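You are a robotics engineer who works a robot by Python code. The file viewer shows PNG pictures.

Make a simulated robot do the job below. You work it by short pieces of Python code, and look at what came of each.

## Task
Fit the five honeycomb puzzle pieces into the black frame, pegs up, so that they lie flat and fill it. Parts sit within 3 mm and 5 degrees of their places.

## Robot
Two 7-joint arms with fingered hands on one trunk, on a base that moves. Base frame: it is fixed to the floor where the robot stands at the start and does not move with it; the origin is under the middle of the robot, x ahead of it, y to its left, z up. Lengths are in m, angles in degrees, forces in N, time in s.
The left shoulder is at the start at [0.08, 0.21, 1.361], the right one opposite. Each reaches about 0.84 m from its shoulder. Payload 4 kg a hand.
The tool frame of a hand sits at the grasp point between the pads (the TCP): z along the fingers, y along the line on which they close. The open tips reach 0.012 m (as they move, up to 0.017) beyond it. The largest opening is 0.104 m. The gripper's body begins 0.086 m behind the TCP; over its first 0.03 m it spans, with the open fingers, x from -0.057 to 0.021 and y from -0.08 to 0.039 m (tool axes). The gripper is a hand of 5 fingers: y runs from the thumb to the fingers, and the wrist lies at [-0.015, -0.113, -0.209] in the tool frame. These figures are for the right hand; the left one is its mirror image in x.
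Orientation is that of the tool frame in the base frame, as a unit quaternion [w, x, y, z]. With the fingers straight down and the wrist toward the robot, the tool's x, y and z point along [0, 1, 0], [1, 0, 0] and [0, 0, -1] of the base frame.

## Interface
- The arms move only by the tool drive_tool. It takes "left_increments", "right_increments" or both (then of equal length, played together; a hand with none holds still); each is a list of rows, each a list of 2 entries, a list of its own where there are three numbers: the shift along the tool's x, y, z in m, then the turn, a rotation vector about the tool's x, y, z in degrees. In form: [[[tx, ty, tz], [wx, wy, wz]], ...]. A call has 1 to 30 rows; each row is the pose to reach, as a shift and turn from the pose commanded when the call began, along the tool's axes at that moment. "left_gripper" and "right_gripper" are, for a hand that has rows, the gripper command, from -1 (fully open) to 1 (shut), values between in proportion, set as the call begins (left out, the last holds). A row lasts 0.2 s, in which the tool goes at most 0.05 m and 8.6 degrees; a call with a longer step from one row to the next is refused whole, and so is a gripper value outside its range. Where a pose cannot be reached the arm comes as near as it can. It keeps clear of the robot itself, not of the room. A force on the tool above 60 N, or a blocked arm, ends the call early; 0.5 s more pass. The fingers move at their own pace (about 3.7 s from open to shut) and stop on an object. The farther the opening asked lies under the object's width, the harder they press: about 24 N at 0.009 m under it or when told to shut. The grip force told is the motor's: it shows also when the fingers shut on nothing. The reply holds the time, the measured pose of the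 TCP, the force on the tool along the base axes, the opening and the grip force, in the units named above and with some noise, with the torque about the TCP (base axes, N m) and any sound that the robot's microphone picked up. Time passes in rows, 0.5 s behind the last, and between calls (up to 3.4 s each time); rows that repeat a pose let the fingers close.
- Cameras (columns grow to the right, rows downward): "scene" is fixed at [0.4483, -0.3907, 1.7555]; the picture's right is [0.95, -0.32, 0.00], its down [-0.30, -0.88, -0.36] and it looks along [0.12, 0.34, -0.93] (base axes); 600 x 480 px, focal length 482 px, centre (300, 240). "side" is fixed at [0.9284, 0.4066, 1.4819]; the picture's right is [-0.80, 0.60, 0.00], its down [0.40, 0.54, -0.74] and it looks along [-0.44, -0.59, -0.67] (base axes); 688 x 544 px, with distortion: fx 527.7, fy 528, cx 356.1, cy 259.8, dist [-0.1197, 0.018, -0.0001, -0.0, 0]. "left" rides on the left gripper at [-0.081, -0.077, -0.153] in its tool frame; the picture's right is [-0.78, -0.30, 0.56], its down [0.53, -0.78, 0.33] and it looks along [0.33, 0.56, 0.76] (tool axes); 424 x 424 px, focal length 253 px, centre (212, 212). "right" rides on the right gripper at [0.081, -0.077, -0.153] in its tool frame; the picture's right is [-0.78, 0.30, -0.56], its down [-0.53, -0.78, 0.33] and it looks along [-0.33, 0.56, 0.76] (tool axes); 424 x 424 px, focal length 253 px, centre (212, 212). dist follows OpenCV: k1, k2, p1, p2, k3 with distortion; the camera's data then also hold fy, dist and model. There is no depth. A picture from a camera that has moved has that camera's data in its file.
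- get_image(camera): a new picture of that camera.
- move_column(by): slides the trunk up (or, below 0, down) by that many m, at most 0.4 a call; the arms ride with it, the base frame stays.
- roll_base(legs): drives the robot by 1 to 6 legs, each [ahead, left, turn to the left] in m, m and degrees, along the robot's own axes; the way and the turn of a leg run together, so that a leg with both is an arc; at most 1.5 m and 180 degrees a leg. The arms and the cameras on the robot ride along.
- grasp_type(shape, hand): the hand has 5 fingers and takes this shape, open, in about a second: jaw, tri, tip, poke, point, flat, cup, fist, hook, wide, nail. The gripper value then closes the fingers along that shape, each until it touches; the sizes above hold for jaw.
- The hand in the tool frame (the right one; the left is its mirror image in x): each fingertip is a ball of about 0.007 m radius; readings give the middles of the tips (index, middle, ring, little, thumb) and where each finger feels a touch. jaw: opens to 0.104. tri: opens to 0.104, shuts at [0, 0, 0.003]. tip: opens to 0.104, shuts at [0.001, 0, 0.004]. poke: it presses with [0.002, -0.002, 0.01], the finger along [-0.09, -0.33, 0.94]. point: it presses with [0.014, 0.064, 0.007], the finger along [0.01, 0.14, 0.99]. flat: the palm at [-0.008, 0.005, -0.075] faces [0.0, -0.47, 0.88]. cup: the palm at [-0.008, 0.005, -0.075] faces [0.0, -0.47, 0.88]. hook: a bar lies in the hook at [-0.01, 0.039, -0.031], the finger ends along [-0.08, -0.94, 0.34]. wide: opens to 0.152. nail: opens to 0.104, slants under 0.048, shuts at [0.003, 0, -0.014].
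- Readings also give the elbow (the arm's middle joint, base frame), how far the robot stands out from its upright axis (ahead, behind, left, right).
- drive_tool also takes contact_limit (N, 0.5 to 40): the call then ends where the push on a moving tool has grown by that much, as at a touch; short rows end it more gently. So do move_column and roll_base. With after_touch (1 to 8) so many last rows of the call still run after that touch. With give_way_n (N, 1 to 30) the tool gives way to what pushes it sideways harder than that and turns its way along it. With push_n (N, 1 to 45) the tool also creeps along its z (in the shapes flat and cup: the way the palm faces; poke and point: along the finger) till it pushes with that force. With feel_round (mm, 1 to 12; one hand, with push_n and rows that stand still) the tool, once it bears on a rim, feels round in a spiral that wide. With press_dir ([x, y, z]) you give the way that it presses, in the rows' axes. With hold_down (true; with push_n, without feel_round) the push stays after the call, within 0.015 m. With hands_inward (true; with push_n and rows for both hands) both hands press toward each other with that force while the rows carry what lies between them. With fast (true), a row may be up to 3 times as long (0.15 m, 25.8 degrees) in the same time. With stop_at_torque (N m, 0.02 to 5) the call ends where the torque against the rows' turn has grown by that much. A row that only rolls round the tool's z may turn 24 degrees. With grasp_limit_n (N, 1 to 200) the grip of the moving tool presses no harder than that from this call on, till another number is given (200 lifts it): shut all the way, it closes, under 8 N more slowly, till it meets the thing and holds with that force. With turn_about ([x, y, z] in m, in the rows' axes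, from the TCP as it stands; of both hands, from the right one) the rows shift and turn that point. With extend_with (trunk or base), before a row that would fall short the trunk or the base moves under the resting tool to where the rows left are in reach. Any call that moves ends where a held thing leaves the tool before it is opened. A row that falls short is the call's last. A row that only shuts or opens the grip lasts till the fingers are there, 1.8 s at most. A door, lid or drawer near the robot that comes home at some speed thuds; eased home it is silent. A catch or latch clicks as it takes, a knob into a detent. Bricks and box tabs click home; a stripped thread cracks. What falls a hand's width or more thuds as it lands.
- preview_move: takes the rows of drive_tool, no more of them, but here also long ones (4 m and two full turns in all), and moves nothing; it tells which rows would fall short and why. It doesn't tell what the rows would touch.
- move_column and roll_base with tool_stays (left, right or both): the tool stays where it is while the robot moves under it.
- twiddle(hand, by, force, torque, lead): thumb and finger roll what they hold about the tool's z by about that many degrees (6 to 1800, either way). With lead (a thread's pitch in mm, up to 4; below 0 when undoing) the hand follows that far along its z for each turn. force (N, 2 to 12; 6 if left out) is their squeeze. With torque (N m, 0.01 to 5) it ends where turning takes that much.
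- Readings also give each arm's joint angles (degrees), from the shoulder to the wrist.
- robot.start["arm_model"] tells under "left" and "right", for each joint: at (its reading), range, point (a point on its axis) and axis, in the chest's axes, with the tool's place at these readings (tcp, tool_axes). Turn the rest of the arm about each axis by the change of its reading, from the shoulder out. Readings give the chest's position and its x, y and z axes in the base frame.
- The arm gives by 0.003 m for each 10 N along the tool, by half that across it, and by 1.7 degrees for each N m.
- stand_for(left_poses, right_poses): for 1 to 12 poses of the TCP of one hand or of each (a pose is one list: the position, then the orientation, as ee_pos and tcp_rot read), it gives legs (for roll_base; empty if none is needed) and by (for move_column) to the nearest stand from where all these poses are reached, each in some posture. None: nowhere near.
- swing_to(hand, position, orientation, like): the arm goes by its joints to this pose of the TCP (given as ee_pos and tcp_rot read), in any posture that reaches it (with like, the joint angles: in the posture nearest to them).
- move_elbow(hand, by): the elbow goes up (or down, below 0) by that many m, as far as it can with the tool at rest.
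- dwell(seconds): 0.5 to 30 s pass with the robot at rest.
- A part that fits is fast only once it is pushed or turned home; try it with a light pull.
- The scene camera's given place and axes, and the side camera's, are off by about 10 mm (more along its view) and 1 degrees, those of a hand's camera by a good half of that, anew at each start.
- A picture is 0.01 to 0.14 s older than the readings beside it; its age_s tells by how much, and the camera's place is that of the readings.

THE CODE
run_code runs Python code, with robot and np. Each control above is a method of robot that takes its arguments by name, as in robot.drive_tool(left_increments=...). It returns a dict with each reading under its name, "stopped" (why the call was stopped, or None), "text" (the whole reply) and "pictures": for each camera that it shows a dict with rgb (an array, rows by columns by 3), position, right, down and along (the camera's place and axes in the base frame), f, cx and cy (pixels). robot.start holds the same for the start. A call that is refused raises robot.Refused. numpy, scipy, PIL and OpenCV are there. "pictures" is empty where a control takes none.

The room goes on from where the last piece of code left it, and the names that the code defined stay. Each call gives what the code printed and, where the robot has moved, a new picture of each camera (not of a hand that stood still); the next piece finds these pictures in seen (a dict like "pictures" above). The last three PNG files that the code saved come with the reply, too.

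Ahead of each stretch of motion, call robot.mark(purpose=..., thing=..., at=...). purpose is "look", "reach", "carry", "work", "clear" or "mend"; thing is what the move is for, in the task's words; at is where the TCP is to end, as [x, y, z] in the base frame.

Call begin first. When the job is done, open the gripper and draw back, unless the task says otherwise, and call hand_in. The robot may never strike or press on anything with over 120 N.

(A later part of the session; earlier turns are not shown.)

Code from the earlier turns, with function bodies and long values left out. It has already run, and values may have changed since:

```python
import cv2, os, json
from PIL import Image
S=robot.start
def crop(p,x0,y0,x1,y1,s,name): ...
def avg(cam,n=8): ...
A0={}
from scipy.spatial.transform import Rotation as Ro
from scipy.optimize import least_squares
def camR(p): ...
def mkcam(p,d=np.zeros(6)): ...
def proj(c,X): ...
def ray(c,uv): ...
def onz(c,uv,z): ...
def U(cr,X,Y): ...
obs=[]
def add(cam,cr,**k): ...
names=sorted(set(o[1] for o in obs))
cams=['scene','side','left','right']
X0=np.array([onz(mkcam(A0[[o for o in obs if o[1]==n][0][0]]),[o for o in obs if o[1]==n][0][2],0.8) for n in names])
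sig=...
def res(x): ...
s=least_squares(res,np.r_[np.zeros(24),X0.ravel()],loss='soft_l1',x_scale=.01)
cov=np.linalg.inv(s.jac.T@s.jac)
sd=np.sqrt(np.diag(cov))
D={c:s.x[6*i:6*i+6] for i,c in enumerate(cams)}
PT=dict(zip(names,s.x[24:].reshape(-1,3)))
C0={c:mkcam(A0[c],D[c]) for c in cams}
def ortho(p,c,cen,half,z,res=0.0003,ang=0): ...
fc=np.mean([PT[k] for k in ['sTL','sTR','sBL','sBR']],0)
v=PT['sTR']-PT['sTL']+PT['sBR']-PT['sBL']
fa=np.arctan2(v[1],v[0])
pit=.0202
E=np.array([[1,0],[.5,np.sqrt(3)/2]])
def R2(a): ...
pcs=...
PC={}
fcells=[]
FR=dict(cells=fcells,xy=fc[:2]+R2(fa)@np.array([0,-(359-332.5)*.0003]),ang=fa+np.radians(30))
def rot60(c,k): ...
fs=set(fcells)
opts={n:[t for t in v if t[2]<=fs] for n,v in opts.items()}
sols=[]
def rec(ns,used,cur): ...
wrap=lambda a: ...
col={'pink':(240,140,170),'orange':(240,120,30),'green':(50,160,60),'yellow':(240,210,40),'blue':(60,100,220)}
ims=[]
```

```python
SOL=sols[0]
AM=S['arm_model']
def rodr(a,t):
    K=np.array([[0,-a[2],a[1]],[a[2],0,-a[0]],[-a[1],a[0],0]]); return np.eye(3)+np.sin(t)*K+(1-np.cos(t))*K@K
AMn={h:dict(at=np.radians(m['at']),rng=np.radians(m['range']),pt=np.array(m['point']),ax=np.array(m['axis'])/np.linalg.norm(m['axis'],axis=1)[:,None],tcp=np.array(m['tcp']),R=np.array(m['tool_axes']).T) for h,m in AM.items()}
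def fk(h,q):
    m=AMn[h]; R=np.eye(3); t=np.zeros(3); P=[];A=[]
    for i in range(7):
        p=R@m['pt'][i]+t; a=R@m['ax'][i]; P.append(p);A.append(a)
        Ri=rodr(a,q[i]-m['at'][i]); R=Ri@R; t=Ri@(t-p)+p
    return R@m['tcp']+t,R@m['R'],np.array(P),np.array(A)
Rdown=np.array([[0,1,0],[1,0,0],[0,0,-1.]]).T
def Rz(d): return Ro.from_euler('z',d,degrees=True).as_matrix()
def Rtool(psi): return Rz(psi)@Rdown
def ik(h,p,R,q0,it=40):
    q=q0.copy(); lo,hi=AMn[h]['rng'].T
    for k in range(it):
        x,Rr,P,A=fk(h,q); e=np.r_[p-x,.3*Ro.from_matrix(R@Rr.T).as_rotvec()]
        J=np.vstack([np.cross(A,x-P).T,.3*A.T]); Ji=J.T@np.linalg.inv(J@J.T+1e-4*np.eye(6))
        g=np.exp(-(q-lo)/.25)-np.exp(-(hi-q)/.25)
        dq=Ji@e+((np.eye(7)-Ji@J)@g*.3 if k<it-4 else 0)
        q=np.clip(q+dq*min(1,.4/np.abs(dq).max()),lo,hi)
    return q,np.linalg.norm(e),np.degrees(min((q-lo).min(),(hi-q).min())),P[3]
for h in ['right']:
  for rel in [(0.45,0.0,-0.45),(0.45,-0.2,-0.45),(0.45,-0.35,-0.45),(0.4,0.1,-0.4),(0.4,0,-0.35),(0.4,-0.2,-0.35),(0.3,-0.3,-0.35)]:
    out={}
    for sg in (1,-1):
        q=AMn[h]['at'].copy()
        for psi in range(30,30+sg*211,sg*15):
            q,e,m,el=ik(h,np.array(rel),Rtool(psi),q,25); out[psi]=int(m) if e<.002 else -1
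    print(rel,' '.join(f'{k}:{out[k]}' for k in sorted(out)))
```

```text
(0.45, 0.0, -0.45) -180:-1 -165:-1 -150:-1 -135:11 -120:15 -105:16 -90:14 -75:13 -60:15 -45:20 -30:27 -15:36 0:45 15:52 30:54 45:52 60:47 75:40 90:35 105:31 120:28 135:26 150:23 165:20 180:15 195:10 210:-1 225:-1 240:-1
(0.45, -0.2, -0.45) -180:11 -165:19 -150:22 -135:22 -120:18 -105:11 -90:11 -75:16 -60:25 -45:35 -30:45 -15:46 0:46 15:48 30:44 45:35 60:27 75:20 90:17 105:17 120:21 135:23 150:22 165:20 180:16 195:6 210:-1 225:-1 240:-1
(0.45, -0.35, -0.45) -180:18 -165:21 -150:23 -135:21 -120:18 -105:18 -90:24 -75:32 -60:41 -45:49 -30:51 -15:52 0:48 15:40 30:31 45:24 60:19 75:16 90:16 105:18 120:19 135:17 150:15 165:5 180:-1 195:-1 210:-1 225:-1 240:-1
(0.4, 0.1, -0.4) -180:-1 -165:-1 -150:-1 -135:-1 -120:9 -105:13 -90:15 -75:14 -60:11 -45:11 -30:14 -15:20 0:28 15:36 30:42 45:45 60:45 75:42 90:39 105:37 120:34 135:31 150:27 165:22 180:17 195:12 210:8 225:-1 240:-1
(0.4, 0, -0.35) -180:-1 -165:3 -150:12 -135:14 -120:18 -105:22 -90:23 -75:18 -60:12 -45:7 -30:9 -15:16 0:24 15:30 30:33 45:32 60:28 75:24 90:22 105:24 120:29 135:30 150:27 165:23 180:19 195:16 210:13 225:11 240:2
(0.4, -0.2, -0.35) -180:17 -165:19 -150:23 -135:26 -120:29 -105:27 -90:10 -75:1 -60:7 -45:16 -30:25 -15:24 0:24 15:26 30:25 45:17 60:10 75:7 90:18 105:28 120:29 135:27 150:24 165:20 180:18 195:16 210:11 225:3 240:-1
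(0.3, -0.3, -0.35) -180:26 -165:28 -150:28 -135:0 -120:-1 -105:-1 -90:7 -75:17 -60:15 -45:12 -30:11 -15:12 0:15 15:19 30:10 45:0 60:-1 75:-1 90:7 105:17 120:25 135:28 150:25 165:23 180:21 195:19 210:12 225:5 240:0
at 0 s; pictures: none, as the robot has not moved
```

```python
NB=[(1,0),(0,1),(-1,1),(-1,0),(0,-1),(1,-1)]
ring=sorted(set((c[0]+n[0],c[1]+n[1]) for c in fcells for n in NB)-fs)
HEX=np.array([[np.cos(a),np.sin(a)] for a in np.radians(-30+60*np.arange(6))])/np.cos(np.pi/6)
CIR=np.array([[np.cos(a),np.sin(a)] for a in np.linspace(0,2*np.pi,24,endpoint=False)])
def polys(cells,T,cam,pit,ap,th,pr=0,ph=0):
    # T=(R,t): origin on the top face at cell (0,0). returns list of (label, 3D pts, hull?)
    R,t=T; W=lambda xy,z:np.c_[xy,np.full(len(xy),z)]@R.T+t
    sides=[];tops=[]
    for c in cells:
        o=np.array(c)@E*pit; a=W(o+HEX*ap,0); b=W(o+HEX*ap,-th)
        for i in range(6):
            j=(i+1)%6; n=R@np.r_[np.array(NB[i])@E,0]; m=(a[i]+a[j])/2
            if n@(cam['t']-m)>0: sides.append((-np.linalg.norm(cam['t']-m),2+i%3,np.array([a[i],a[j],b[j],b[i]])))
            if (c[0]+NB[i][0],c[1]+NB[i][1]) in cells and ap<pit/2:
                g=n*(pit-2*ap); tops.insert(0,(8 if pr else 1,np.array([a[i],a[j],a[j]+g,a[i]+g])))
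        tops.append((7 if (pr and c==(0,0)) else 1,a))
    out=[(l,p) for d,l,p in sorted(sides,key=lambda s:s[0])]+tops
    if pr: out+=[(5,np.vstack([W(CIR*pr,0),W(CIR*pr,ph)])),(6,W(CIR*pr,ph))]
    return out
def roi_of(pl,cam,shape,m=5):
    uv=proj(cam,np.vstack([p for l,p in pl]))
    return (max(0,int(uv[:,0].min())-m),max(0,int(uv[:,1].min())-m),min(shape[1],int(uv[:,0].max())+m+1),min(shape[0],int(uv[:,1].max())+m+1))
def render(pl,cam,roi,sg,ss=3,nl=9):
    # soft (analytically anti-aliased) painter
    x0,y0,x1,y1=roi; H,Wd=(y1-y0)*ss,(x1-x0)*ss
    L=np.zeros((nl,H,Wd),np.float32); cov=np.zeros((H,Wd),np.float32)
    for l,p in pl[::-1]:
        uv=(proj(cam,p)-[x0,y0]+.5)*ss-.5
        uv=uv[cv2.convexHull(uv.astype(np.float32),returnPoints=False)[:,0]]
        if len(uv)<3: continue
        a0,b0=np.maximum(np.floor(uv.min(0)-1).astype(int),0); a1,b1=np.minimum(np.ceil(uv.max(0)+2).astype(int),[Wd,H])
        if a1<=a0 or b1<=b0: continue
        e=np.roll(uv,-1,0)-uv; n=np.c_[-e[:,1],e[:,0]]/(np.linalg.norm(e,axis=1)[:,None]+1e-9)
        if (n[0]@(uv.mean(0)-uv[0]))<0: n=-n
        xs=np.arange(a0,a1,dtype=np.float32); ys=np.arange(b0,b1,dtype=np.float32); n=n.astype(np.float32); k=(n*uv).sum(1).astype(np.float32)
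        d=(n[:,0,None,None]*xs[None,None,:]+(n[:,1,None,None]*ys[None,:,None]-k[:,None,None])).min(0)
        al=np.minimum(np.clip(d+.5,0,1),1-cov[b0:b1,a0:a1]); L[l,b0:b1,a0:a1]+=al; cov[b0:b1,a0:a1]+=al
    L[0]=1-cov
    return np.array([cv2.resize(cv2.GaussianBlur(x,(0,0),sg*ss),(x1-x0,y1-y0),interpolation=cv2.INTER_AREA) for x in L])
def shade_res(L,img,ao,w=None,ret=False):
    sil=1-L[0]; H,Wd=sil.shape; yy,xx=np.mgrid[:H,:Wd]; xx=xx/Wd-.5; yy=yy/H-.5
    aob=cv2.GaussianBlur(sil,(0,0),ao,borderType=cv2.BORDER_CONSTANT)
    B=np.array(list(L)+[L[0]*aob,L[0]*xx,L[0]*yy,L[0]*cv2.Sobel(aob,-1,1,0),L[0]*cv2.Sobel(aob,-1,0,1),L[0]*cv2.GaussianBlur(sil,(0,0),ao*3,borderType=cv2.BORDER_CONSTANT)]).reshape(-1,H*Wd).T.astype(float); Y=img.reshape(H*Wd,-1)
    if w is None: w=np.ones(H*Wd)
    Bw=B*w.ravel()[:,None]; Yw=Y*w.ravel()[:,None]
    c=np.linalg.solve(Bw.T@Bw+1e-2*np.eye(B.shape[1]),Bw.T@Yw)
    if ret: return (B@c).reshape(H,Wd,-1),c
    return (Bw@c-Yw).ravel()
def Tp(x,y,z,a): return (Rz(np.degrees(a)),np.array([x,y,z]))
SG={'scene':.45,'side':.6,'left':.7,'right':.7}
views={'orange':['scene','side','left'],'green':['scene','side','right'],'yellow':['scene','side'],'blue':['scene','right'],'pink':['scene','side','left','right']}
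import time
t0=time.time(); vis=[]
for n,vs in views.items():
    P=PC[n]
    x0=np.r_[P['xy']*1000,825.,np.degrees(P['ang']),9.6,7,5.8,16,20.2]
    mk=lambda x,c:polys(P['cells'],Tp(*(x[:3]/1000),np.radians(x[3])),C0[c],x[8]/1000,*(x[4:8]/1000))
    rois={c:roi_of(mk(x0,c),C0[c],A0[c]['rgb'].shape,4) for c in vs}
    sub=lambda c:A0[c]['rgbf'][rois[c][1]:rois[c][3],rois[c][0]:rois[c][2]]
    f=lambda d:np.concatenate([shade_res(render(mk(x0+d-100,c),C0[c],rois[c],SG[c]),sub(c),3) for c in vs])
    s=least_squares(f,np.full(9,100.),diff_step=5e-4,loss='soft_l1',f_scale=8,max_nfev=15); x=x0+s.x-100
    print(n,x,np.sqrt(np.mean(s.fun**2)),time.time()-t0); P['fit0']=x
    for c in vs[:2]:
        m,_=shade_res(render(mk(x,c),C0[c],rois[c],SG[c]),sub(c),3,ret=True)
        vis.append(cv2.resize(np.clip(np.vstack([sub(c),m]),0,255).astype(np.uint8),(190,380),interpolation=cv2.INTER_CUBIC))
Image.fromarray(np.hstack(vis)).save('a.png')
vs=['scene','side','left']; x0=np.r_[FR['xy']*1000,828.,np.degrees(FR['ang']),10.1,5,20.2]
mk=lambda x,c:polys(ring,Tp(*(x[:3]/1000),np.radians(x[3])),C0[c],x[6]/1000,*(x[4:6]/1000))
rois={c:roi_of(mk(x0,c),C0[c],A0[c]['rgb'].shape,4) for c in vs}
wts={c:cv2.dilate((render(mk(x0,c),C0[c],rois[c],SG[c])[0]<.5).astype(np.uint8),np.ones((5,5),np.uint8)).astype(float) for c in vs}
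f=lambda d:np.concatenate([shade_res(render(mk(x0+d-100,c),C0[c],rois[c],SG[c]),sub(c),3,wts[c]) for c in vs])
s=least_squares(f,np.full(7,100.),diff_step=5e-4,loss='soft_l1',f_scale=8,max_nfev=15); FR['fit0']=x0+s.x-100; print(FR['fit0'],np.sqrt(np.mean(s.fun**2)))
```

```text
orange [855.8533  30.1232 826.5997  18.8717   9.731    6.8951   6.0178  16.1923  20.2534] 4.894685013406294 2.872026205062866
green [ 606.0622 -381.3185  824.3683  -18.4073    9.541     6.7525    5.4776   15.8141   20.0096] 5.25489020248667 5.068312168121338
yellow [ 647.8062 -292.5337  825.1588    5.2133    9.5082    6.9019    5.7618   15.7294   20.448 ] 7.883631311472488 6.51672887802124
blue [ 481.183  -382.3392  824.9869   -4.9997    9.3432    5.888     5.5459   15.663    20.2139] 5.763172872051416 8.011984586715698
pink [ 601.4582 -128.2998  824.9478   18.4324    9.7641    6.6687    5.8362   16.1142   20.4733] 11.89922030801459 10.303404808044434
[651.2287  22.1456 827.9342  11.2231  10.0128   4.9843  20.1914] 6.731318713031969
at 0 s; pictures: a.png
```

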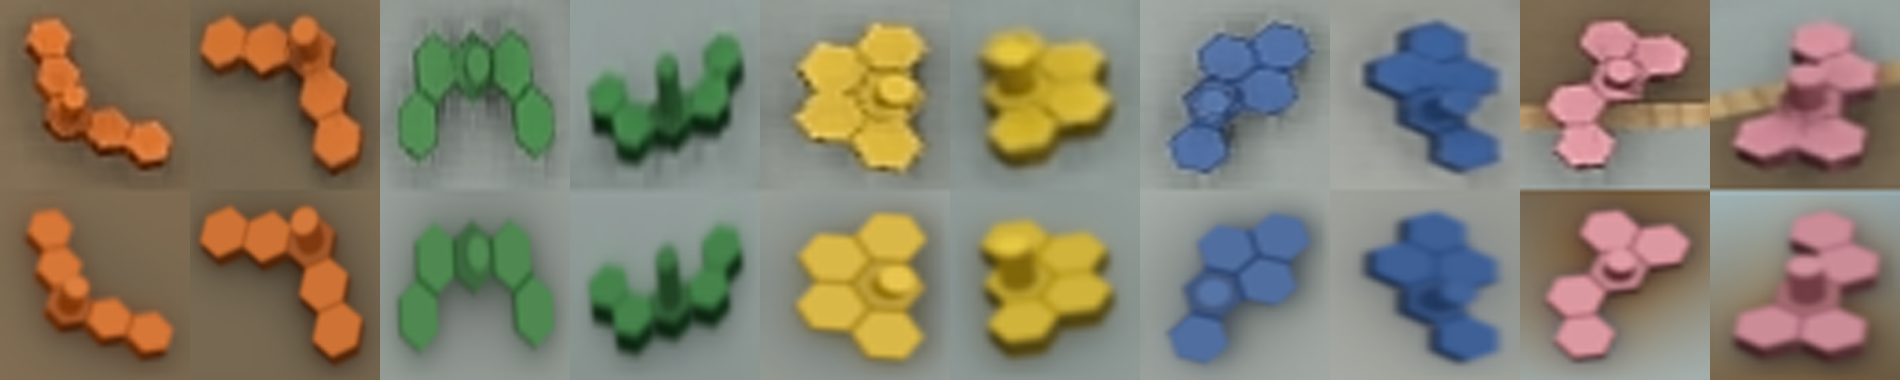

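```python
print('table corners',[onz(C0['scene'],u,.818) for u in [(288,124),(291,447),(520,443),(468,117)]])
print('base top scene',[onz(C0['scene'],u,.28) for u in [(148,265),(199,291),(221,345),(200,388),(88,281)]])
print('base top side',[onz(C0['side'],u,.28) for u in [(447,340),(447,378),(490,423),(562,432),(618,408),(490,308)]])
def tri(l):
    A=np.zeros((3,3));b=np.zeros(3)
    for c,u in l:
        d=ray(c,u); d/=np.linalg.norm(d); M=np.eye(3)-np.outer(d,d); A+=M;b+=M@c['t']
    return np.linalg.solve(A,b)
print('estop',tri([(C0['scene'],(98,296)),(C0['side'],(601,397))]))
print('leg R floor',onz(C0['right'],(91,298),0))
print('leg L floor',onz(C0['left'],(314,303),0))
for z in (0,.1,.2): print('box',z,[onz(C0['right'],u,z) for u in [(110,303),(165,350),(181,325),(160,378)]],[onz(C0['scene'],u,z) for u in [(320,450),(320,479)]])
crop(A0['right'],60,230,300,424,4,'a.png')
crop(A0['side'],380,270,688,544,3,'b.png')
```

```text
table corners [array([0.6219, 0.2239, 0.818 ]), array([ 0.3974, -0.4365,  0.818 ]), array([ 0.7956, -0.5716,  0.818 ]), array([1.0246, 0.0955, 0.818 ])]
base top scene [array([0.1121, 0.2197, 0.28  ]), array([0.2465, 0.0778, 0.28  ]), array([ 0.2646, -0.1107,  0.28  ]), array([ 0.1692, -0.2114,  0.28  ]), array([-0.0848,  0.2334,  0.28  ])]
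base top side [array([ 0.1444, -0.2036,  0.28  ]), array([ 0.2358, -0.1075,  0.28  ]), array([0.2435, 0.0606, 0.28  ]), array([0.1167, 0.1936, 0.28  ]), array([-0.0598,  0.2448,  0.28  ]), array([-0.0486, -0.2138,  0.28  ])]
estop [-0.0773  0.1875  0.2461]
leg R floor [ 0.4383 -0.4199  0.    ]
leg L floor [0.651  0.1799 0.    ]
box 0 [array([ 0.4512, -0.5029,  0.    ]), array([ 0.3653, -0.8367,  0.    ]), array([ 0.4935, -0.8719,  0.    ]), array([ 0.2564, -0.8615,  0.    ])] [array([ 0.4488, -0.509 ,  0.    ]), array([ 0.4176, -0.592 ,  0.    ])]
box 0.1 [array([ 0.4374, -0.484 ,  0.1   ]), array([ 0.3584, -0.7911,  0.1   ]), array([ 0.4764, -0.8235,  0.1   ]), array([ 0.2581, -0.814 ,  0.1   ])] [array([ 0.4484, -0.5029,  0.1   ]), array([ 0.419 , -0.5813,  0.1   ])]
box 0.2 [array([ 0.4236, -0.465 ,  0.2   ]), array([ 0.3514, -0.7455,  0.2   ]), array([ 0.4592, -0.7751,  0.2   ]), array([ 0.2599, -0.7664,  0.2   ])] [array([ 0.4481, -0.4968,  0.2   ]), array([ 0.4204, -0.5705,  0.2   ])]
at 0 s; pictures: a.png, b.png
```

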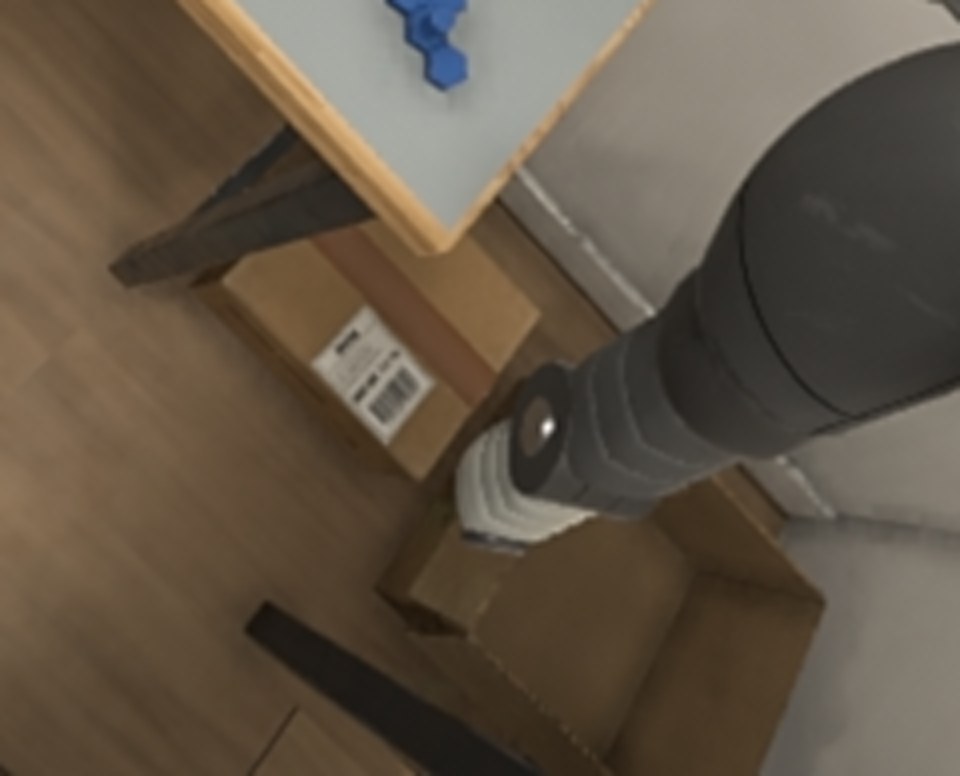

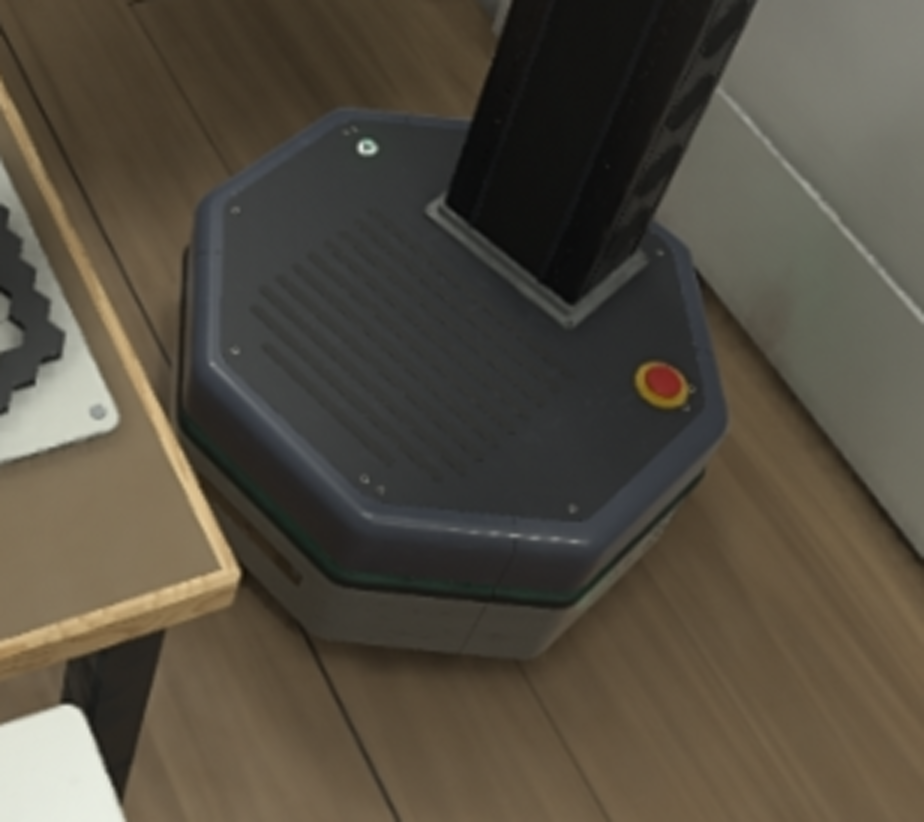

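```python
for n,P in PC.items():
    x=P['fit0']; P['xy']=x[:2]/1000; P['ang']=np.radians(x[3])
FR['xy']=FR['fit0'][:2]/1000; FR['ang']=np.radians(FR['fit0'][3])
def target(n):
    k,o,_=SOL[n]; return FR['xy']+R2(FR['ang'])@(np.array(o)@E)*pit, FR['ang']+np.radians(60*k)
def sweep(h,rel,hd):
    out={}; c=30 if h=='right' else -30
    for sg in (1,-1):
        q=AMn[h]['at'].copy()
        for i,psi in enumerate(range(c,c+sg*181,sg*15)):
            q,e,m,el=ik(h,np.array(rel),Rtool(psi-hd),q,25 if i==0 else 12); out[psi]=int(m) if e<.002 else -1
    return ' '.join(f'{out.get(k,-1):4d}' for k in range(-150,151,15))
for st in [(0.22,0,0,1.29),(0.25,0,-15,1.29),(0.22,0.03,-19,1.29)]:
    print(st); print(' '*20,' '.join(f'{k:4d}' for k in range(-150,151,15)))
    for h,n in [('left','orange'),('left','pink'),('left','F'),('right','F'),('right','pink'),('right','green'),('right','yellow'),('right','blue')]:
        xy=FR['xy'] if n=='F' else PC[n]['xy']
        rel=Rz(-st[2])@np.r_[xy-st[:2],.835-st[3]]
        print(f'{h:6s}{n:14s}',sweep(h,rel,st[2]))
```

```text
(0.22, 0, 0, 1.29)
                     -150 -135 -120 -105  -90  -75  -60  -45  -30  -15    0   15   30   45   60   75   90  105  120  135  150
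left  orange           -1   -1   -1   -1   -1   -1   24   35   42   45   44   40   31   17   -1   -1   -1   -1   -1   -1   -1
left  pink             25   29   33   39   45   51   55   55   52   45   36   27   20   15   12   10   11   -1   -1   -1   -1
left  F                13   15   18   23   29   36   44   51   52   52   47   38   28   19   12    8    5    5    6    8    6
right F                -1    6    6    5    5    7   11   17   24   34   44   51   55   54   49   43   37   31   26   23   19
right pink              0   -1   -1   -1   -1    4   14   27   40   40   38   38   40   43   34   24   16    9    5    3    5
right green             3    5    9   16   26   36   46   44   44   46   45   35   25   17   10    6    3    3    5    9   12
right yellow            4    3    4    9   16   25   36   46   45   45   47   45   36   26   18   12    8    6    6    8   10
right blue             -1    5   17   30   35   32   30   30   32   34   38   28   15    5   -1   -1   -1   -1   -1   -1   14
(0.25, 0, -15, 1.29)
                     -150 -135 -120 -105  -90  -75  -60  -45  -30  -15    0   15   30   45   60   75   90  105  120  135  150
left  orange           -1   -1   -1   22   34   39   45   51   56   57   55   49   42   35   29   25   15   -1   -1   -1   -1
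left  pink             16   20   26   34   42   49   49   49   49   40   30   20   12    6    3    2    3    6    9    2   -1
left  F                 0    3    8   15   24   35   43   40   38   38   40   38   26   14    5   -1   -1   -1   -1    7   14
right F                -1   -1   -1   10    8   10   13   18   25   34   44   51   56   56   53   49   44   39   33   28   20
right pink              3   -1   -1   -1   -1    4   13   24   37   44   42   42   44   44   35   27   20   14   11   11   12
right green             4    5    9   15   24   34   44   47   47   48   47   38   29   21   15   10    8    7    8   10   12
right yellow            6    4    5    9   15   24   34   44   49   49   50   47   39   30   23   17   13   11   10   10   11
right blue             -1   -1   12   26   38   35   32   31   32   34   38   30   19    9    2   -1   -1   -1   -1    9   17
(0.22, 0.03, -19, 1.29)
                     -150 -135 -120 -105  -90  -75  -60  -45  -30  -15    0   15   30   45   60   75   90  105  120  135  150
left  orange           -1   -1   -1    6   28   41   48   54   58   59   56   51   44   37   32   17   -1   -1   -1   -1   -1
left  pink             19   23   29   35   43   50   54   54   49   41   31   22   14    9    6    5    6    7    6   -1   -1
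left  F                 4    6   11   17   26   36   45   44   42   42   44   35   24   14    6    1   -1    0    4   10   14
right F                -1   -1   -1   -1   14   15   18   24   31   40   48   54   57   56   53   48   43   37   28   11   -1
right pink              5    2    1    2    5   11   19   29   40   49   49   49   50   42   34   27   21   17   15   14   13
right green            11   12   15   21   28   36   45   52   55   53   47   40   32   25   20   16   14   12   11   10    1
right yellow           10   11   13   16   22   29   38   46   53   55   53   47   40   33   26   22   18   16   14    7   -1
right blue             -1    2    9   19   31   42   39   38   39   42   40   30   20   12    6    2    1    3    8   14   17
at 0 s; pictures: none, as the robot has not moved
```

```python
def quatR(q): return Ro.from_quat([q[1],q[2],q[3],q[0]]).as_matrix()
def rows_from(p0,R0,poses):
    return [[(R0.T@(np.array(p)-p0)).tolist(),Ro.from_matrix(R0.T@R).as_rotvec(degrees=True).tolist()] for p,R in poses]
st=(0.23,0.01,-15,-0.07)
def emu(p,psi): return (Rz(-st[2])@(np.array(p)-[st[0],st[1],st[3]]),Rtool(psi-st[2]))
def seq(n,a,b):
    p=PC[n]['xy']; q=target(n)[0]
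    return [emu(np.r_[p,.9],a),emu(np.r_[p,.838],a),emu(np.r_[p,.94],a),emu(np.r_[(2*p+q)/3,.94],(2*a+b)/3),emu(np.r_[(p+2*q)/3,.94],(a+2*b)/3),emu(np.r_[q,.87],b),emu(np.r_[q,.843],b),emu(np.r_[q,.92],b)]
cur={h:(np.array(S[h+'_ee_pos']),quatR(S[h+'_tcp_rot'])) for h in ['left','right']}
L=seq('orange',40,-88)+[emu([.65,.22,.95],-40)]+seq('pink',25,-102)
r=robot.preview_move(left_increments=rows_from(*cur['left'],L)); print(r['text'])
Rr=seq('green',25,-5)+[emu([.55,-.2,.96],-45)]+seq('blue',-90,107)+[emu([.65,-.15,.95],20)]+seq('yellow',-70,116)
r=robot.preview_move(left_increments=rows_from(*cur['left'],[emu([.65,.27,.98],-40)]*len(Rr)),right_increments=rows_from(*cur['right'],Rr)); print(r['text']); print(r.keys())
```

```text
every row is in reach
left fingertips at the last pose, as now bent (base frame): [[0.417, 0.052, 0.988], [0.434, 0.052, 0.987], [0.451, 0.052, 0.991], [0.466, 0.056, 1.01], [0.417, 0.169, 0.989]]
every row is in reach
left fingertips at the last pose, as now bent (base frame): [[0.388, 0.331, 1.047], [0.396, 0.346, 1.046], [0.404, 0.361, 1.05], [0.408, 0.376, 1.069], [0.284, 0.386, 1.048]]
right fingertips at the last pose, as now bent (base frame): [[0.326, 0.163, 0.989], [0.339, 0.175, 0.988], [0.352, 0.186, 0.992], [0.364, 0.195, 1.011], [0.408, 0.079, 0.99]]
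dict_keys(['stopped', 'text', 'every row is in reach', 'left fingertips at the last pose, as now bent (base frame)', 'right fingertips at the last pose, as now bent (base frame)', 'pictures'])
at 0 s; pictures: scene, side
```

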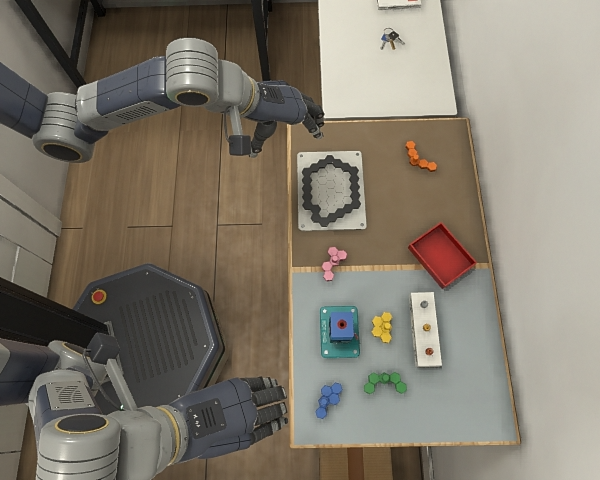

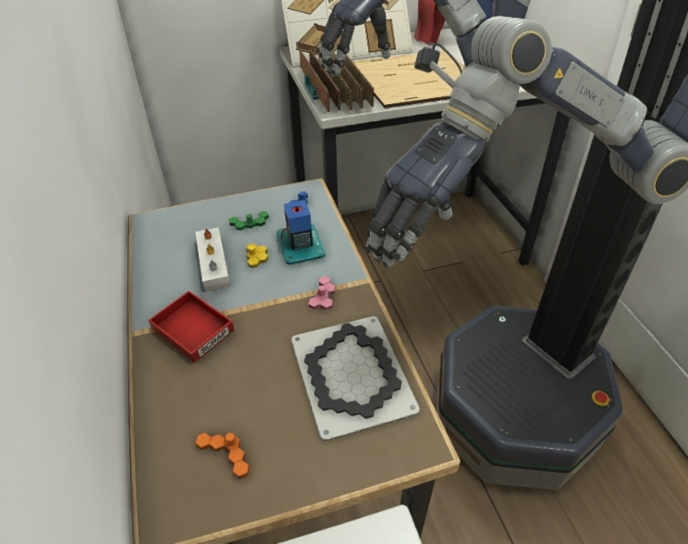

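```python
SH=[]  # all shots: dict(tag, cam, pic)
for c in cams: SH.append(dict(tag='start',cam=c,p=A0[c]))
def shot(tag,cs,n=6):
    out={}
    for c in cs:
        out[c],_=avg(c,n if c in('left','right') else 2); SH.append(dict(tag=tag,cam=c,p=out[c]))
    return out
robot.mark(purpose='reach',thing='honeycomb puzzle pieces',at=[0.78,-0.10,0.987])
r=robot.roll_base(legs=[[0.23,0.04,-15]]); print(r['text']); RD={'roll':r}
A1=shot('roll',cams)
r=robot.move_column(by=-0.07); print(r['stopped'])
r=robot.grasp_type(shape='tip',hand='left'); print(r['stopped'])
r=robot.grasp_type(shape='tip',hand='right'); print(r['text']); RD['col']=r
A2=shot('col',cams)
```

```text
time_s: 2.5
left_ee_pos: [0.7834, -0.1008, 1.0585]
left_tcp_rot: [-0.001, 0.793, 0.609, 0.0]
left_ft_force: [0.3, 0.2, -0.1]
left_torque: [-0.05, -0.01, 0.0]
left_opening: 0.1036
left_finger_force: 0.2
left_shape: jaw
left_fingertips: [[-0.0058, 0.0579, 0.0028], [0.0114, 0.0589, 0.0042], [0.0276, 0.0603, -0.0001], [0.043, 0.0567, -0.0195], [0.001, -0.0601, 0.0016]]
left_joint angles: [-20.1, 33.7, -5.5, 86.7, -12.1, -86.4, 22.6]
left_elbow: [0.4897, 0.1052, 1.1018]
right_ee_pos: [0.4846, -0.4142, 1.1048]
right_tcp_rot: [-0.001, 0.793, 0.61, 0.0]
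right_ft_force: [-0.4, -0.3, 0.0]
right_torque: [-0.02, -0.01, 0.0]
right_opening: 0.1034
right_finger_force: 0.1
right_shape: jaw
right_fingertips: [[0.006, 0.0578, 0.0031], [-0.011, 0.0596, 0.0036], [-0.0281, 0.0587, -0.0001], [-0.0434, 0.0563, -0.0192], [0.0005, -0.059, 0.0027]]
right_joint angles: [28.1, 14.0, 17.4, 129.1, 23.6, -113.4, -30.8]
right_elbow: [0.2987, -0.246, 1.0647]
trunk travel left (down, up): [-0.736, 0.104]
robot x, y, heading: [0.2321, 0.0116, -15.2]
stands out: [0.636, 0.27, 0.292, 0.41]
chest position: [0.236, 0.0085, 1.3616]
chest axes: [[0.9663, -0.2574, -0.0026], [0.2574, 0.9663, 0.0007], [0.0023, -0.0013, 1.0]]
None
None
time_s: 5.8
left_ee_pos: [0.7825, -0.1014, 0.9876]
left_tcp_rot: [0.0, 0.793, 0.609, 0.0]
left_ft_force: [-0.1, -0.5, -0.2]
left_torque: [0.0, -0.03, -0.01]
left_opening: 0.0977
left_finger_force: 0.0
left_shape: tip
left_fingertips: [[0.0004, 0.0579, 0.0016], [0.0096, -0.0033, -0.0471], [0.025, -0.0068, -0.0546], [0.036, -0.0085, -0.0611], [0.0, -0.0598, 0.0022]]
left_joint angles: [-20.1, 33.7, -5.4, 86.7, -12.1, -86.4, 22.5]
left_elbow: [0.4874, 0.1066, 1.0295]
right_ee_pos: [0.4843, -0.4163, 1.0354]
right_tcp_rot: [-0.001, 0.793, 0.609, 0.0]
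right_ft_force: [-0.7, 0.3, 0.0]
right_torque: [0.03, -0.03, 0.04]
right_opening: 0.0974
right_finger_force: 0.0
right_shape: tip
right_fingertips: [[-0.0001, 0.0578, 0.0016], [-0.0084, -0.0039, -0.0457], [-0.0244, -0.0074, -0.05], [-0.0368, -0.008, -0.0559], [0.0005, -0.059, 0.0027]]
right_joint angles: [28.1, 14.2, 17.3, 129.0, 23.5, -113.4, -30.8]
right_elbow: [0.3014, -0.2452, 0.9922]
trunk travel left (down, up): [-0.666, 0.174]
robot x, y, heading: [0.232, 0.0116, -15.2]
stands out: [0.627, 0.27, 0.292, 0.41]
chest position: [0.2354, 0.0095, 1.2906]
chest axes: [[0.9663, -0.2574, -0.0021], [0.2574, 0.9663, 0.0007], [0.0018, -0.0013, 1.0]]
at 6 s; pictures: scene, right, left, side
```

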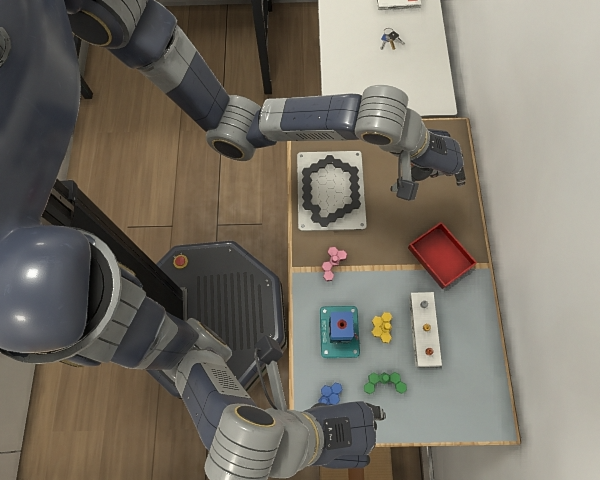

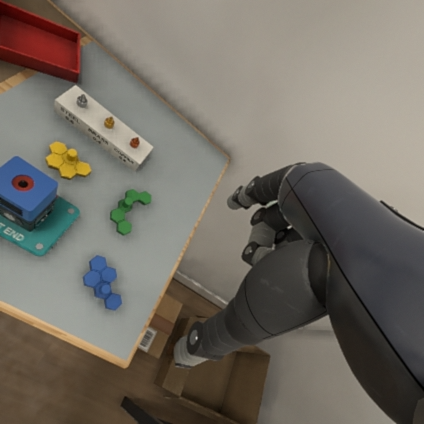

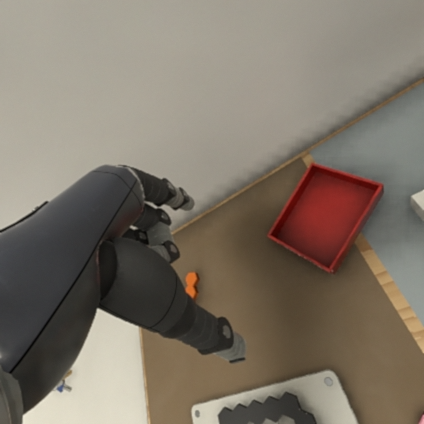

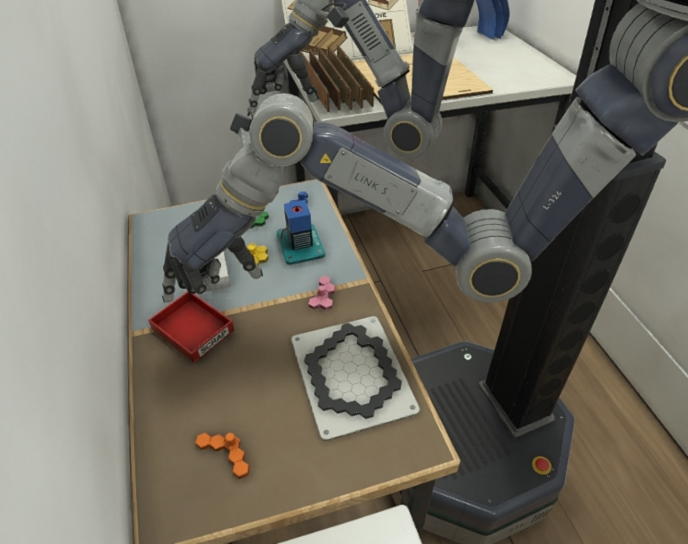

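```python
for h in ['left','right']:
    for rd,A in [(S,A0),(RD['roll'],A1),(RD['col'],A2),(RD['col'],seen)]:
        R=quatR(rd[h+'_tcp_rot']); p=np.array(rd[h+'_ee_pos'])
        print(h,A[h]['position'],R.T@(A[h]['position']-p),(R.T@camR(A[h])).T.ravel())
print(robot.get_image(camera='left').keys())
```

```text
left [ 0.4832 -0.0488  1.2118] [-0.0812 -0.0758 -0.1546] [-0.7765 -0.2967  0.5559  0.5342 -0.7779  0.3309  0.3342  0.5539  0.7626]
left [ 0.6879 -0.1612  1.21  ] [-0.0828 -0.0769 -0.1515] [-0.7763 -0.2969  0.556   0.5348 -0.7772  0.3317  0.3336  0.5548  0.7621]
left [ 0.6879 -0.1608  1.1408] [-0.0818 -0.0761 -0.1532] [-0.7753 -0.2975  0.5572  0.535  -0.7782  0.3289  0.3357  0.5531  0.7625]
left [ 0.6879 -0.1608  1.1408] [-0.0818 -0.0761 -0.1532] [-0.7752 -0.2974  0.5572  0.535  -0.7782  0.3289  0.3358  0.5531  0.7624]
right [ 0.2753 -0.2665  1.2565] [ 0.0793 -0.0753 -0.1525] [-0.7777  0.2951 -0.5551 -0.5336 -0.7767  0.3347 -0.3324  0.5565  0.7615]
right [ 0.4306 -0.3173  1.2575] [ 0.08   -0.0773 -0.1525] [-0.778   0.2942 -0.5551 -0.5323 -0.778   0.3338 -0.3336  0.5552  0.7619]
right [ 0.4305 -0.3175  1.1866] [ 0.0818 -0.0777 -0.151 ] [-0.7768  0.2956 -0.5561 -0.5339 -0.7775  0.3324 -0.3341  0.555   0.7618]
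right [ 0.4305 -0.3175  1.1866] [ 0.0818 -0.0777 -0.151 ] [-0.7768  0.2956 -0.5561 -0.5339 -0.7775  0.3324 -0.3341  0.555   0.7618]
dict_keys(['stopped', 'text', 'taken', 'pictures'])
at 8 s; pictures: none, as the robot has not moved
```

```python
def orth(M):
    u,_,vt=np.linalg.svd(M); return u@vt
MT={'left':np.array([-.081,-.0766,-.1526]),'right':np.array([.081,-.0766,-.1526])}
MR={'left':orth(np.array([[-.7768,-.296,.556],[.534,-.7776,.332],[.334,.5548,.762]]).T),'right':orth(np.array([[-.7768,.296,-.556],[-.534,-.7776,.332],[-.334,.5548,.762]]).T)}
def tool_of(h,p):
    R=camR(p)@MR[h].T; return np.array(p['position'])-R@MT[h],R
def pose(h): return tool_of(h,robot.get_image(camera=h)['pictures'][h])
def yaw(R): return np.degrees(np.arctan2(R[1,1],R[0,1]))
def tilt(R): return np.degrees([R[0,2],R[1,2]])
from scipy.interpolate import PchipInterpolator
def plan(h,wps,vmax=.04,wmax=7.5,nmin=2,start=None):
    # wps: list of (pos, yaw_deg [unwrapped], optional final R)
    p0,R0=pose(h) if start is None else start; y0=yaw(R0)
    t0=Ro.from_matrix(Rtool(y0).T@R0).as_rotvec(degrees=True)
    K=[np.r_[p0,y0,t0]]
    for w in wps:
        tt=Ro.from_matrix(Rtool(w[1]).T@w[2]).as_rotvec(degrees=True) if len(w)>2 else np.zeros(3)
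        K.append(np.r_[w[0],w[1],tt])
    K=np.array(K); cost=lambda d:np.maximum(np.linalg.norm(d[:,:3],axis=1)/vmax,np.linalg.norm(d[:,3:],axis=1)/wmax)
    u=np.r_[0,np.cumsum(cost(np.diff(K,axis=0))+1e-6)]; f=PchipInterpolator(u,K)
    for n in range(max(nmin,int(u[-1])),80):
        k=np.arange(n)+.5; v=np.minimum(1,np.minimum(k,n-k)/2); s=np.r_[0,np.cumsum(v)]/v.sum()*u[-1]; Q=f(s)
        if cost(np.diff(Q,axis=0)).max()<=1.08: break
    rows=[]
    for q in Q[1:]:
        R=Rtool(q[3])@Ro.from_rotvec(q[4:],degrees=True).as_matrix(); w=Ro.from_matrix(R0.T@R).as_rotvec(degrees=True)
        if rows and np.linalg.norm(w-rows[-1][1])>90: w=w*(1-360/np.linalg.norm(w))
        rows.append([(R0.T@(q[:3]-p0)).tolist(),w.tolist()])
    return rows
def rep(h,r):
    p,R=pose(h)
    print('t',r['time_s'],'stop',r['stopped'],'| pos',p,'yaw %.2f'%yaw(R),'tilt',tilt(R).round(2),'F',r[h+'_ft_force'],'open',r[h+'_opening'],'grip',r[h+'_finger_force'])
    print('  tips',r[h+'_fingertips'][0],r[h+'_fingertips'][4],'q',r[h+'_joint angles'])
    std=('ee_pos','tcp_rot','ft_force','torque','opening','finger_force','shape','fingertips','joint angles','elbow')
    for k,v in r.items():
        if k in('stopped','text','pictures','time_s','trunk travel left (down, up)','robot x, y, heading','stands out','chest position','chest axes') or k.split('_',1)[-1] in std: continue
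        print('  ',k,v)
def go(h,wps,grip=None,hold=0,vmax=.04,wmax=7.5,nmin=2,**kw):
    rows=plan(h,wps,vmax,wmax,nmin); rows+=[rows[-1]]*hold
    a={h+'_increments':rows}
    if grip is not None: a[h+'_gripper']=grip
    r=robot.drive_tool(**a,**kw); print(len(rows),'rows'); rep(h,r); return r
gv=lambda o:1-2*o/.104
tp=np.r_[PC['orange']['xy'],.875]
robot.mark(purpose='reach',thing='orange puzzle piece',at=[*PC['orange']['xy'],.839])
r=go('left',[(tp+[-.005,-.01,.03],34),(tp,40)],grip=gv(.036))
A3=shot('preO',['left','scene','side'])
crop(A3['left'],130,170,290,330,6,'a.png')
```

```text
9 rows
t 11.1 stop None | pos [0.856  0.0301 0.8775] yaw 39.90 tilt [ 0.04 -0.01] F [0.0, -0.3, -0.1] open 0.0341 grip 0.2
  tips [0.0004, 0.0244, 0.0043] [0.0003, -0.0253, 0.0039] q [-15.8, 34.7, 2.2, 61.7, -35.6, -82.4, 69.0]
   left joints allow a turn about the tool's z of [160.0, -50.0]
at 11 s; pictures: scene, left, side, a.png
```

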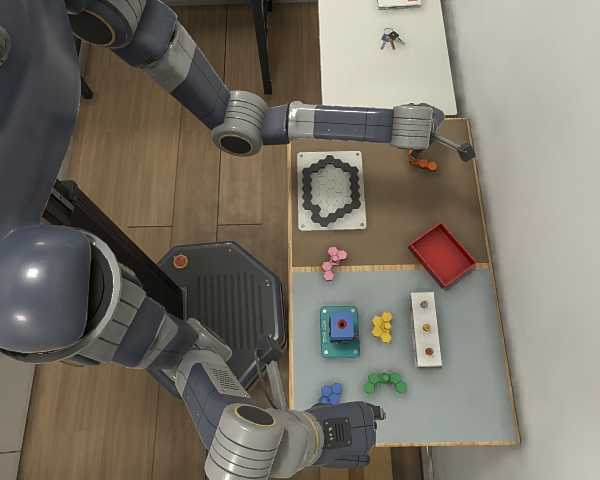

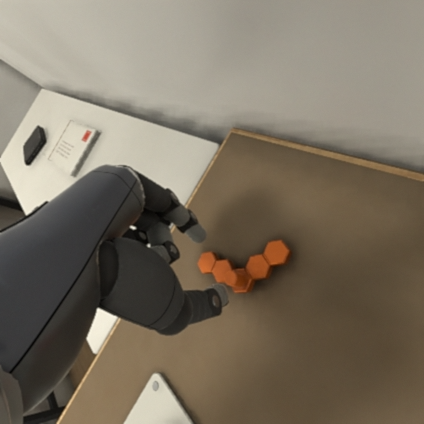

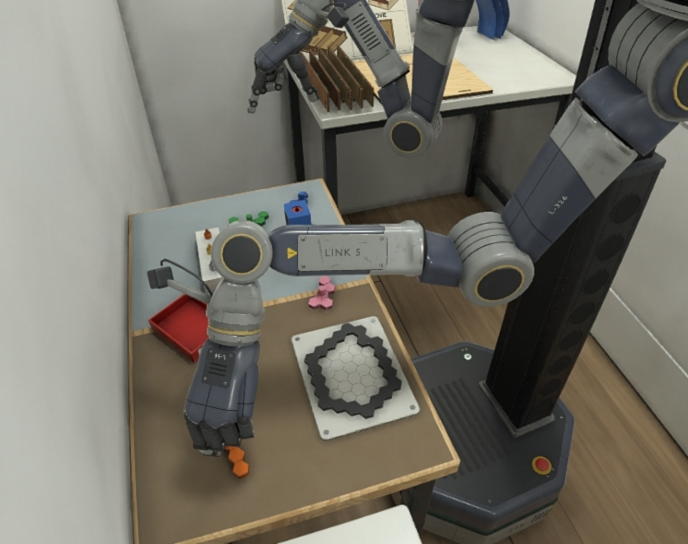

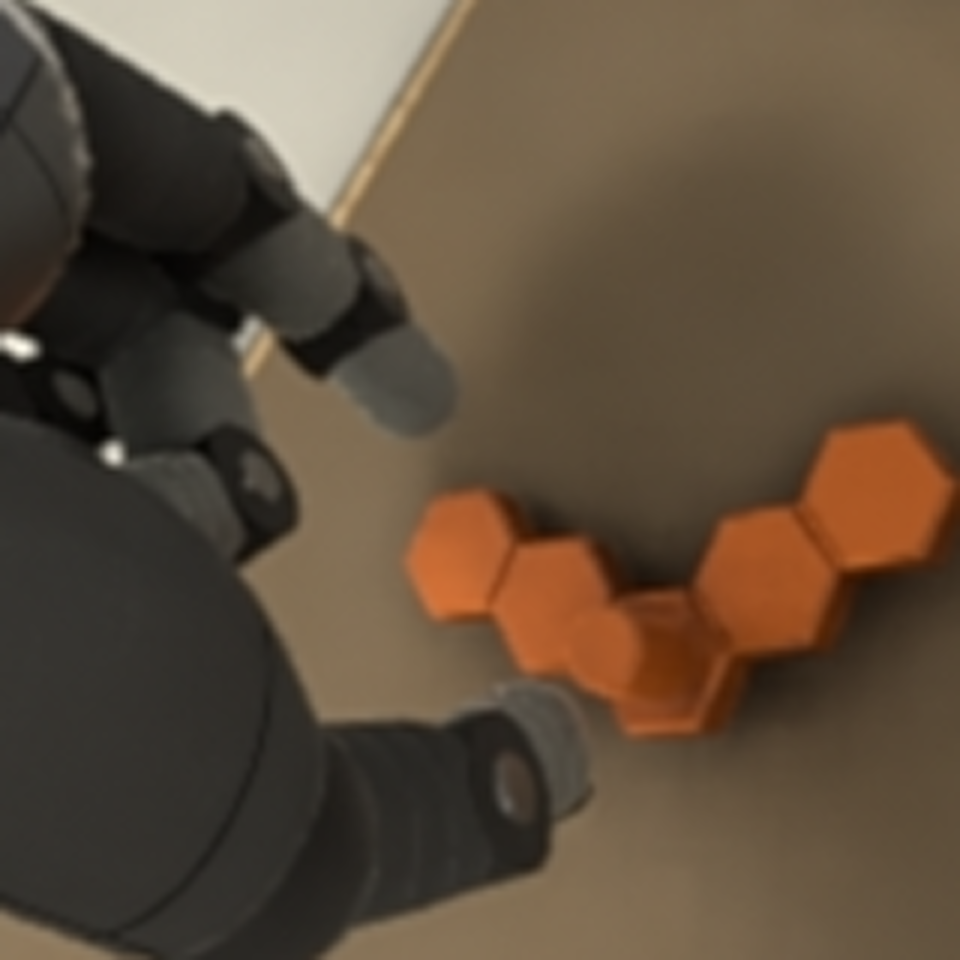

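```python
DIM=dict(ap=.00958,th=.0069,pr=.00575,ph=.016,fap=.01005,fth=.005)
def opolys(n,T,cam):
    if n=='frame': return polys(ring,T,cam,pit,DIM['fap'],DIM['fth'])
    return polys(PC[n]['cells'],T,cam,pit,DIM['ap'],DIM['th'],DIM['pr'],DIM['ph'])
def kps(n):
    if n=='frame': return np.c_[np.array(ring)@E*pit,np.zeros(len(ring))]
    return np.vstack([np.c_[np.array(PC[n]['cells'])@E*pit,np.zeros(5)],[0,0,DIM['ph']]])
def pert(T,d): return (Ro.from_rotvec(d[3:6],degrees=True).as_matrix()@T[0],T[1]+d[:3]/1000)
def chroma_basis(v):
    v=np.array(v,float)/np.linalg.norm(v); a=np.cross(v,[0,0,1.]); a/=np.linalg.norm(a); return np.c_[a,np.cross(v,a)]
VIS=[]
def fitobj(n,T0,vws,sgp=(5,5,5,2,2,5),show=True,it=2,Tprior=None):
    # vws: list of (camname,pic,cam,mask or None, neutral colour or None)
    T=T0; Tq=Tprior or T0
    for k in range(it):
        V=[]
        for cn,p,cam,mask,neu in vws:
            roi=roi_of(opolys(n,T,cam),cam,p['rgb'].shape,6); sl=(slice(roi[1],roi[3]),slice(roi[0],roi[2]))
            ppm=cam['f']/np.linalg.norm(cam['t']-T[1])/1000; ss=3 if ppm<.8 else 2
            img=p['rgbf'][sl]; img=img if neu is None else img@chroma_basis(neu)
            sil=(render(opolys(n,T,cam),cam,roi,SG[cn],ss)[0]<.5).astype(np.uint8); kk=11 if k<it-1 else 7
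            w=cv2.dilate(sil,cv2.getStructuringElement(cv2.MORPH_ELLIPSE,(kk,kk))).astype(float)
            if mask is not None: w*=1-mask[sl]
            V.append((cn,cam,roi,ss,img,w,6*ppm,SG[cn]*(1 if neu is None else 1.2)))
        def f(d):
            Tt=pert(T,d-100); e=np.r_[(Tt[1]-Tq[1])*1000,Ro.from_matrix(Tt[0]@Tq[0].T).as_rotvec(degrees=True)]
            return np.concatenate([shade_res(render(opolys(n,Tt,cam),cam,roi,sg,ss),img,ao,w) for cn,cam,roi,ss,img,w,ao,sg in V]+[np.tile(e/np.array(sgp)*2.5,64)])
        s=least_squares(f,np.full(6,100.),diff_step=4e-4,loss='soft_l1',f_scale=8,max_nfev=15); T=pert(T,s.x-100)
    if show:
        for (cn,p,cam,mask,neu),v in zip(vws,V): VIS.append(overlay(p,cam,[(n,T)],v[2],mask=mask))
    try: sd=np.sqrt(np.diag(np.linalg.inv(s.jac.T@s.jac)))*20
    except: sd=None
    return T,sd
def overlay(p,cam,objs,roi,size=400,mask=None,cols=None):
    cx,cy=(roi[0]+roi[2])/2,(roi[1]+roi[3])/2; s=size/max(roi[2]-roi[0],roi[3]-roi[1])
    M=np.array([[s,0,size/2-s*cx],[0,s,size/2-s*cy]]); src=p['rgb'].copy()
    if mask is not None: src[mask>0]=(src[mask>0]*.7+np.array([60,0,60])).astype(np.uint8)
    im=cv2.warpAffine(src,M,(size,size),flags=cv2.INTER_CUBIC)
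    for i,(n,T) in enumerate(objs):
        for l,q in opolys(n,T,cam):
            if l in(1,6,7) and len(q)>4: cv2.polylines(im,[np.int32((proj(cam,q)*s+M[:,2])*16)],True,cols[i] if cols else (0,255,255),1,cv2.LINE_AA,4)
    return im
def showvis(name='a.png',nc=4):
    global VIS
    V=VIS; VIS=[]; nc=min(nc,len(V))
    while len(V)%nc: V.append(V[0]*0)
    Image.fromarray(np.vstack([np.hstack(V[i:i+nc]) for i in range(0,len(V),nc)])).save(name)
OB={n:Tp(*P['xy'],.825,P['ang']) for n,P in PC.items()}; OB['frame']=Tp(*FR['xy'],.828,FR['ang'])
def pmask(p,pl,cr=None):
    m=np.zeros(p['rgb'].shape[:2],np.uint8)
    for q in pl: cv2.fillPoly(m,[np.int32(np.round([U(cr,*v) if cr else v for v in q]))],1)
    return m
KO=[]
def observe(tag,cn,p,n,mask=None,neu=None,use=None,key=None,T0=None,sg=None):
    cam=mkcam(p,D[cn]); T,sd=fitobj(n,T0 or OB[key or n],[(cn,p,cam,mask,neu)])
    K=kps(n); uv=proj(cam,K@T[0].T+T[1]); H,W=p['rgb'].shape[:2]
    ok=(uv[:,0]>2)&(uv[:,0]<W-3)&(uv[:,1]>2)&(uv[:,1]<H-3)
    if mask is not None: ok&=np.array([o and not mask[int(round(v)),int(round(u))] for (u,v),o in zip(uv,ok)])
    s=np.full(len(K),sg or (.25 if n=='frame' else .15))
    if n!='frame': s[-1]*=2.5
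    KO[:]=[o for o in KO if (o['tag'],o['cn'],o['n'])!=(tag,cn,key or n)]
    KO.append(dict(tag=tag,cn=cn,p=p,n=key or n,K=K[ok]/pit,uv=uv[ok],s=s[ok]))
t0=time.time()
for n,vs in views.items():
    for c in vs: observe('start',c,A0[c],n,sg=.25 if n=='pink' else None)
for c in ['scene','side','left','right']: observe('start',c,A0[c],'frame')
showvis('a.png',6)
for tag,A in [('roll',A1),('col',A2)]:
    for n in ['yellow','green','blue']: observe(tag,'right',A['right'],n)
observe('preO','left',A3['left'],'orange',mask=pmask(A3['left'],[[(440,700),(500,665),(570,675),(605,740),(605,810),(440,900)]],(130,170,6)))
VIS.append(cv2.resize(A1['left']['rgb'],(400,400)));VIS.append(cv2.resize(A1['right']['rgb'],(400,400)))
showvis('b.png',5); print(time.time()-t0)
```

```text
42.51356291770935
at 11 s; pictures: b.png
```

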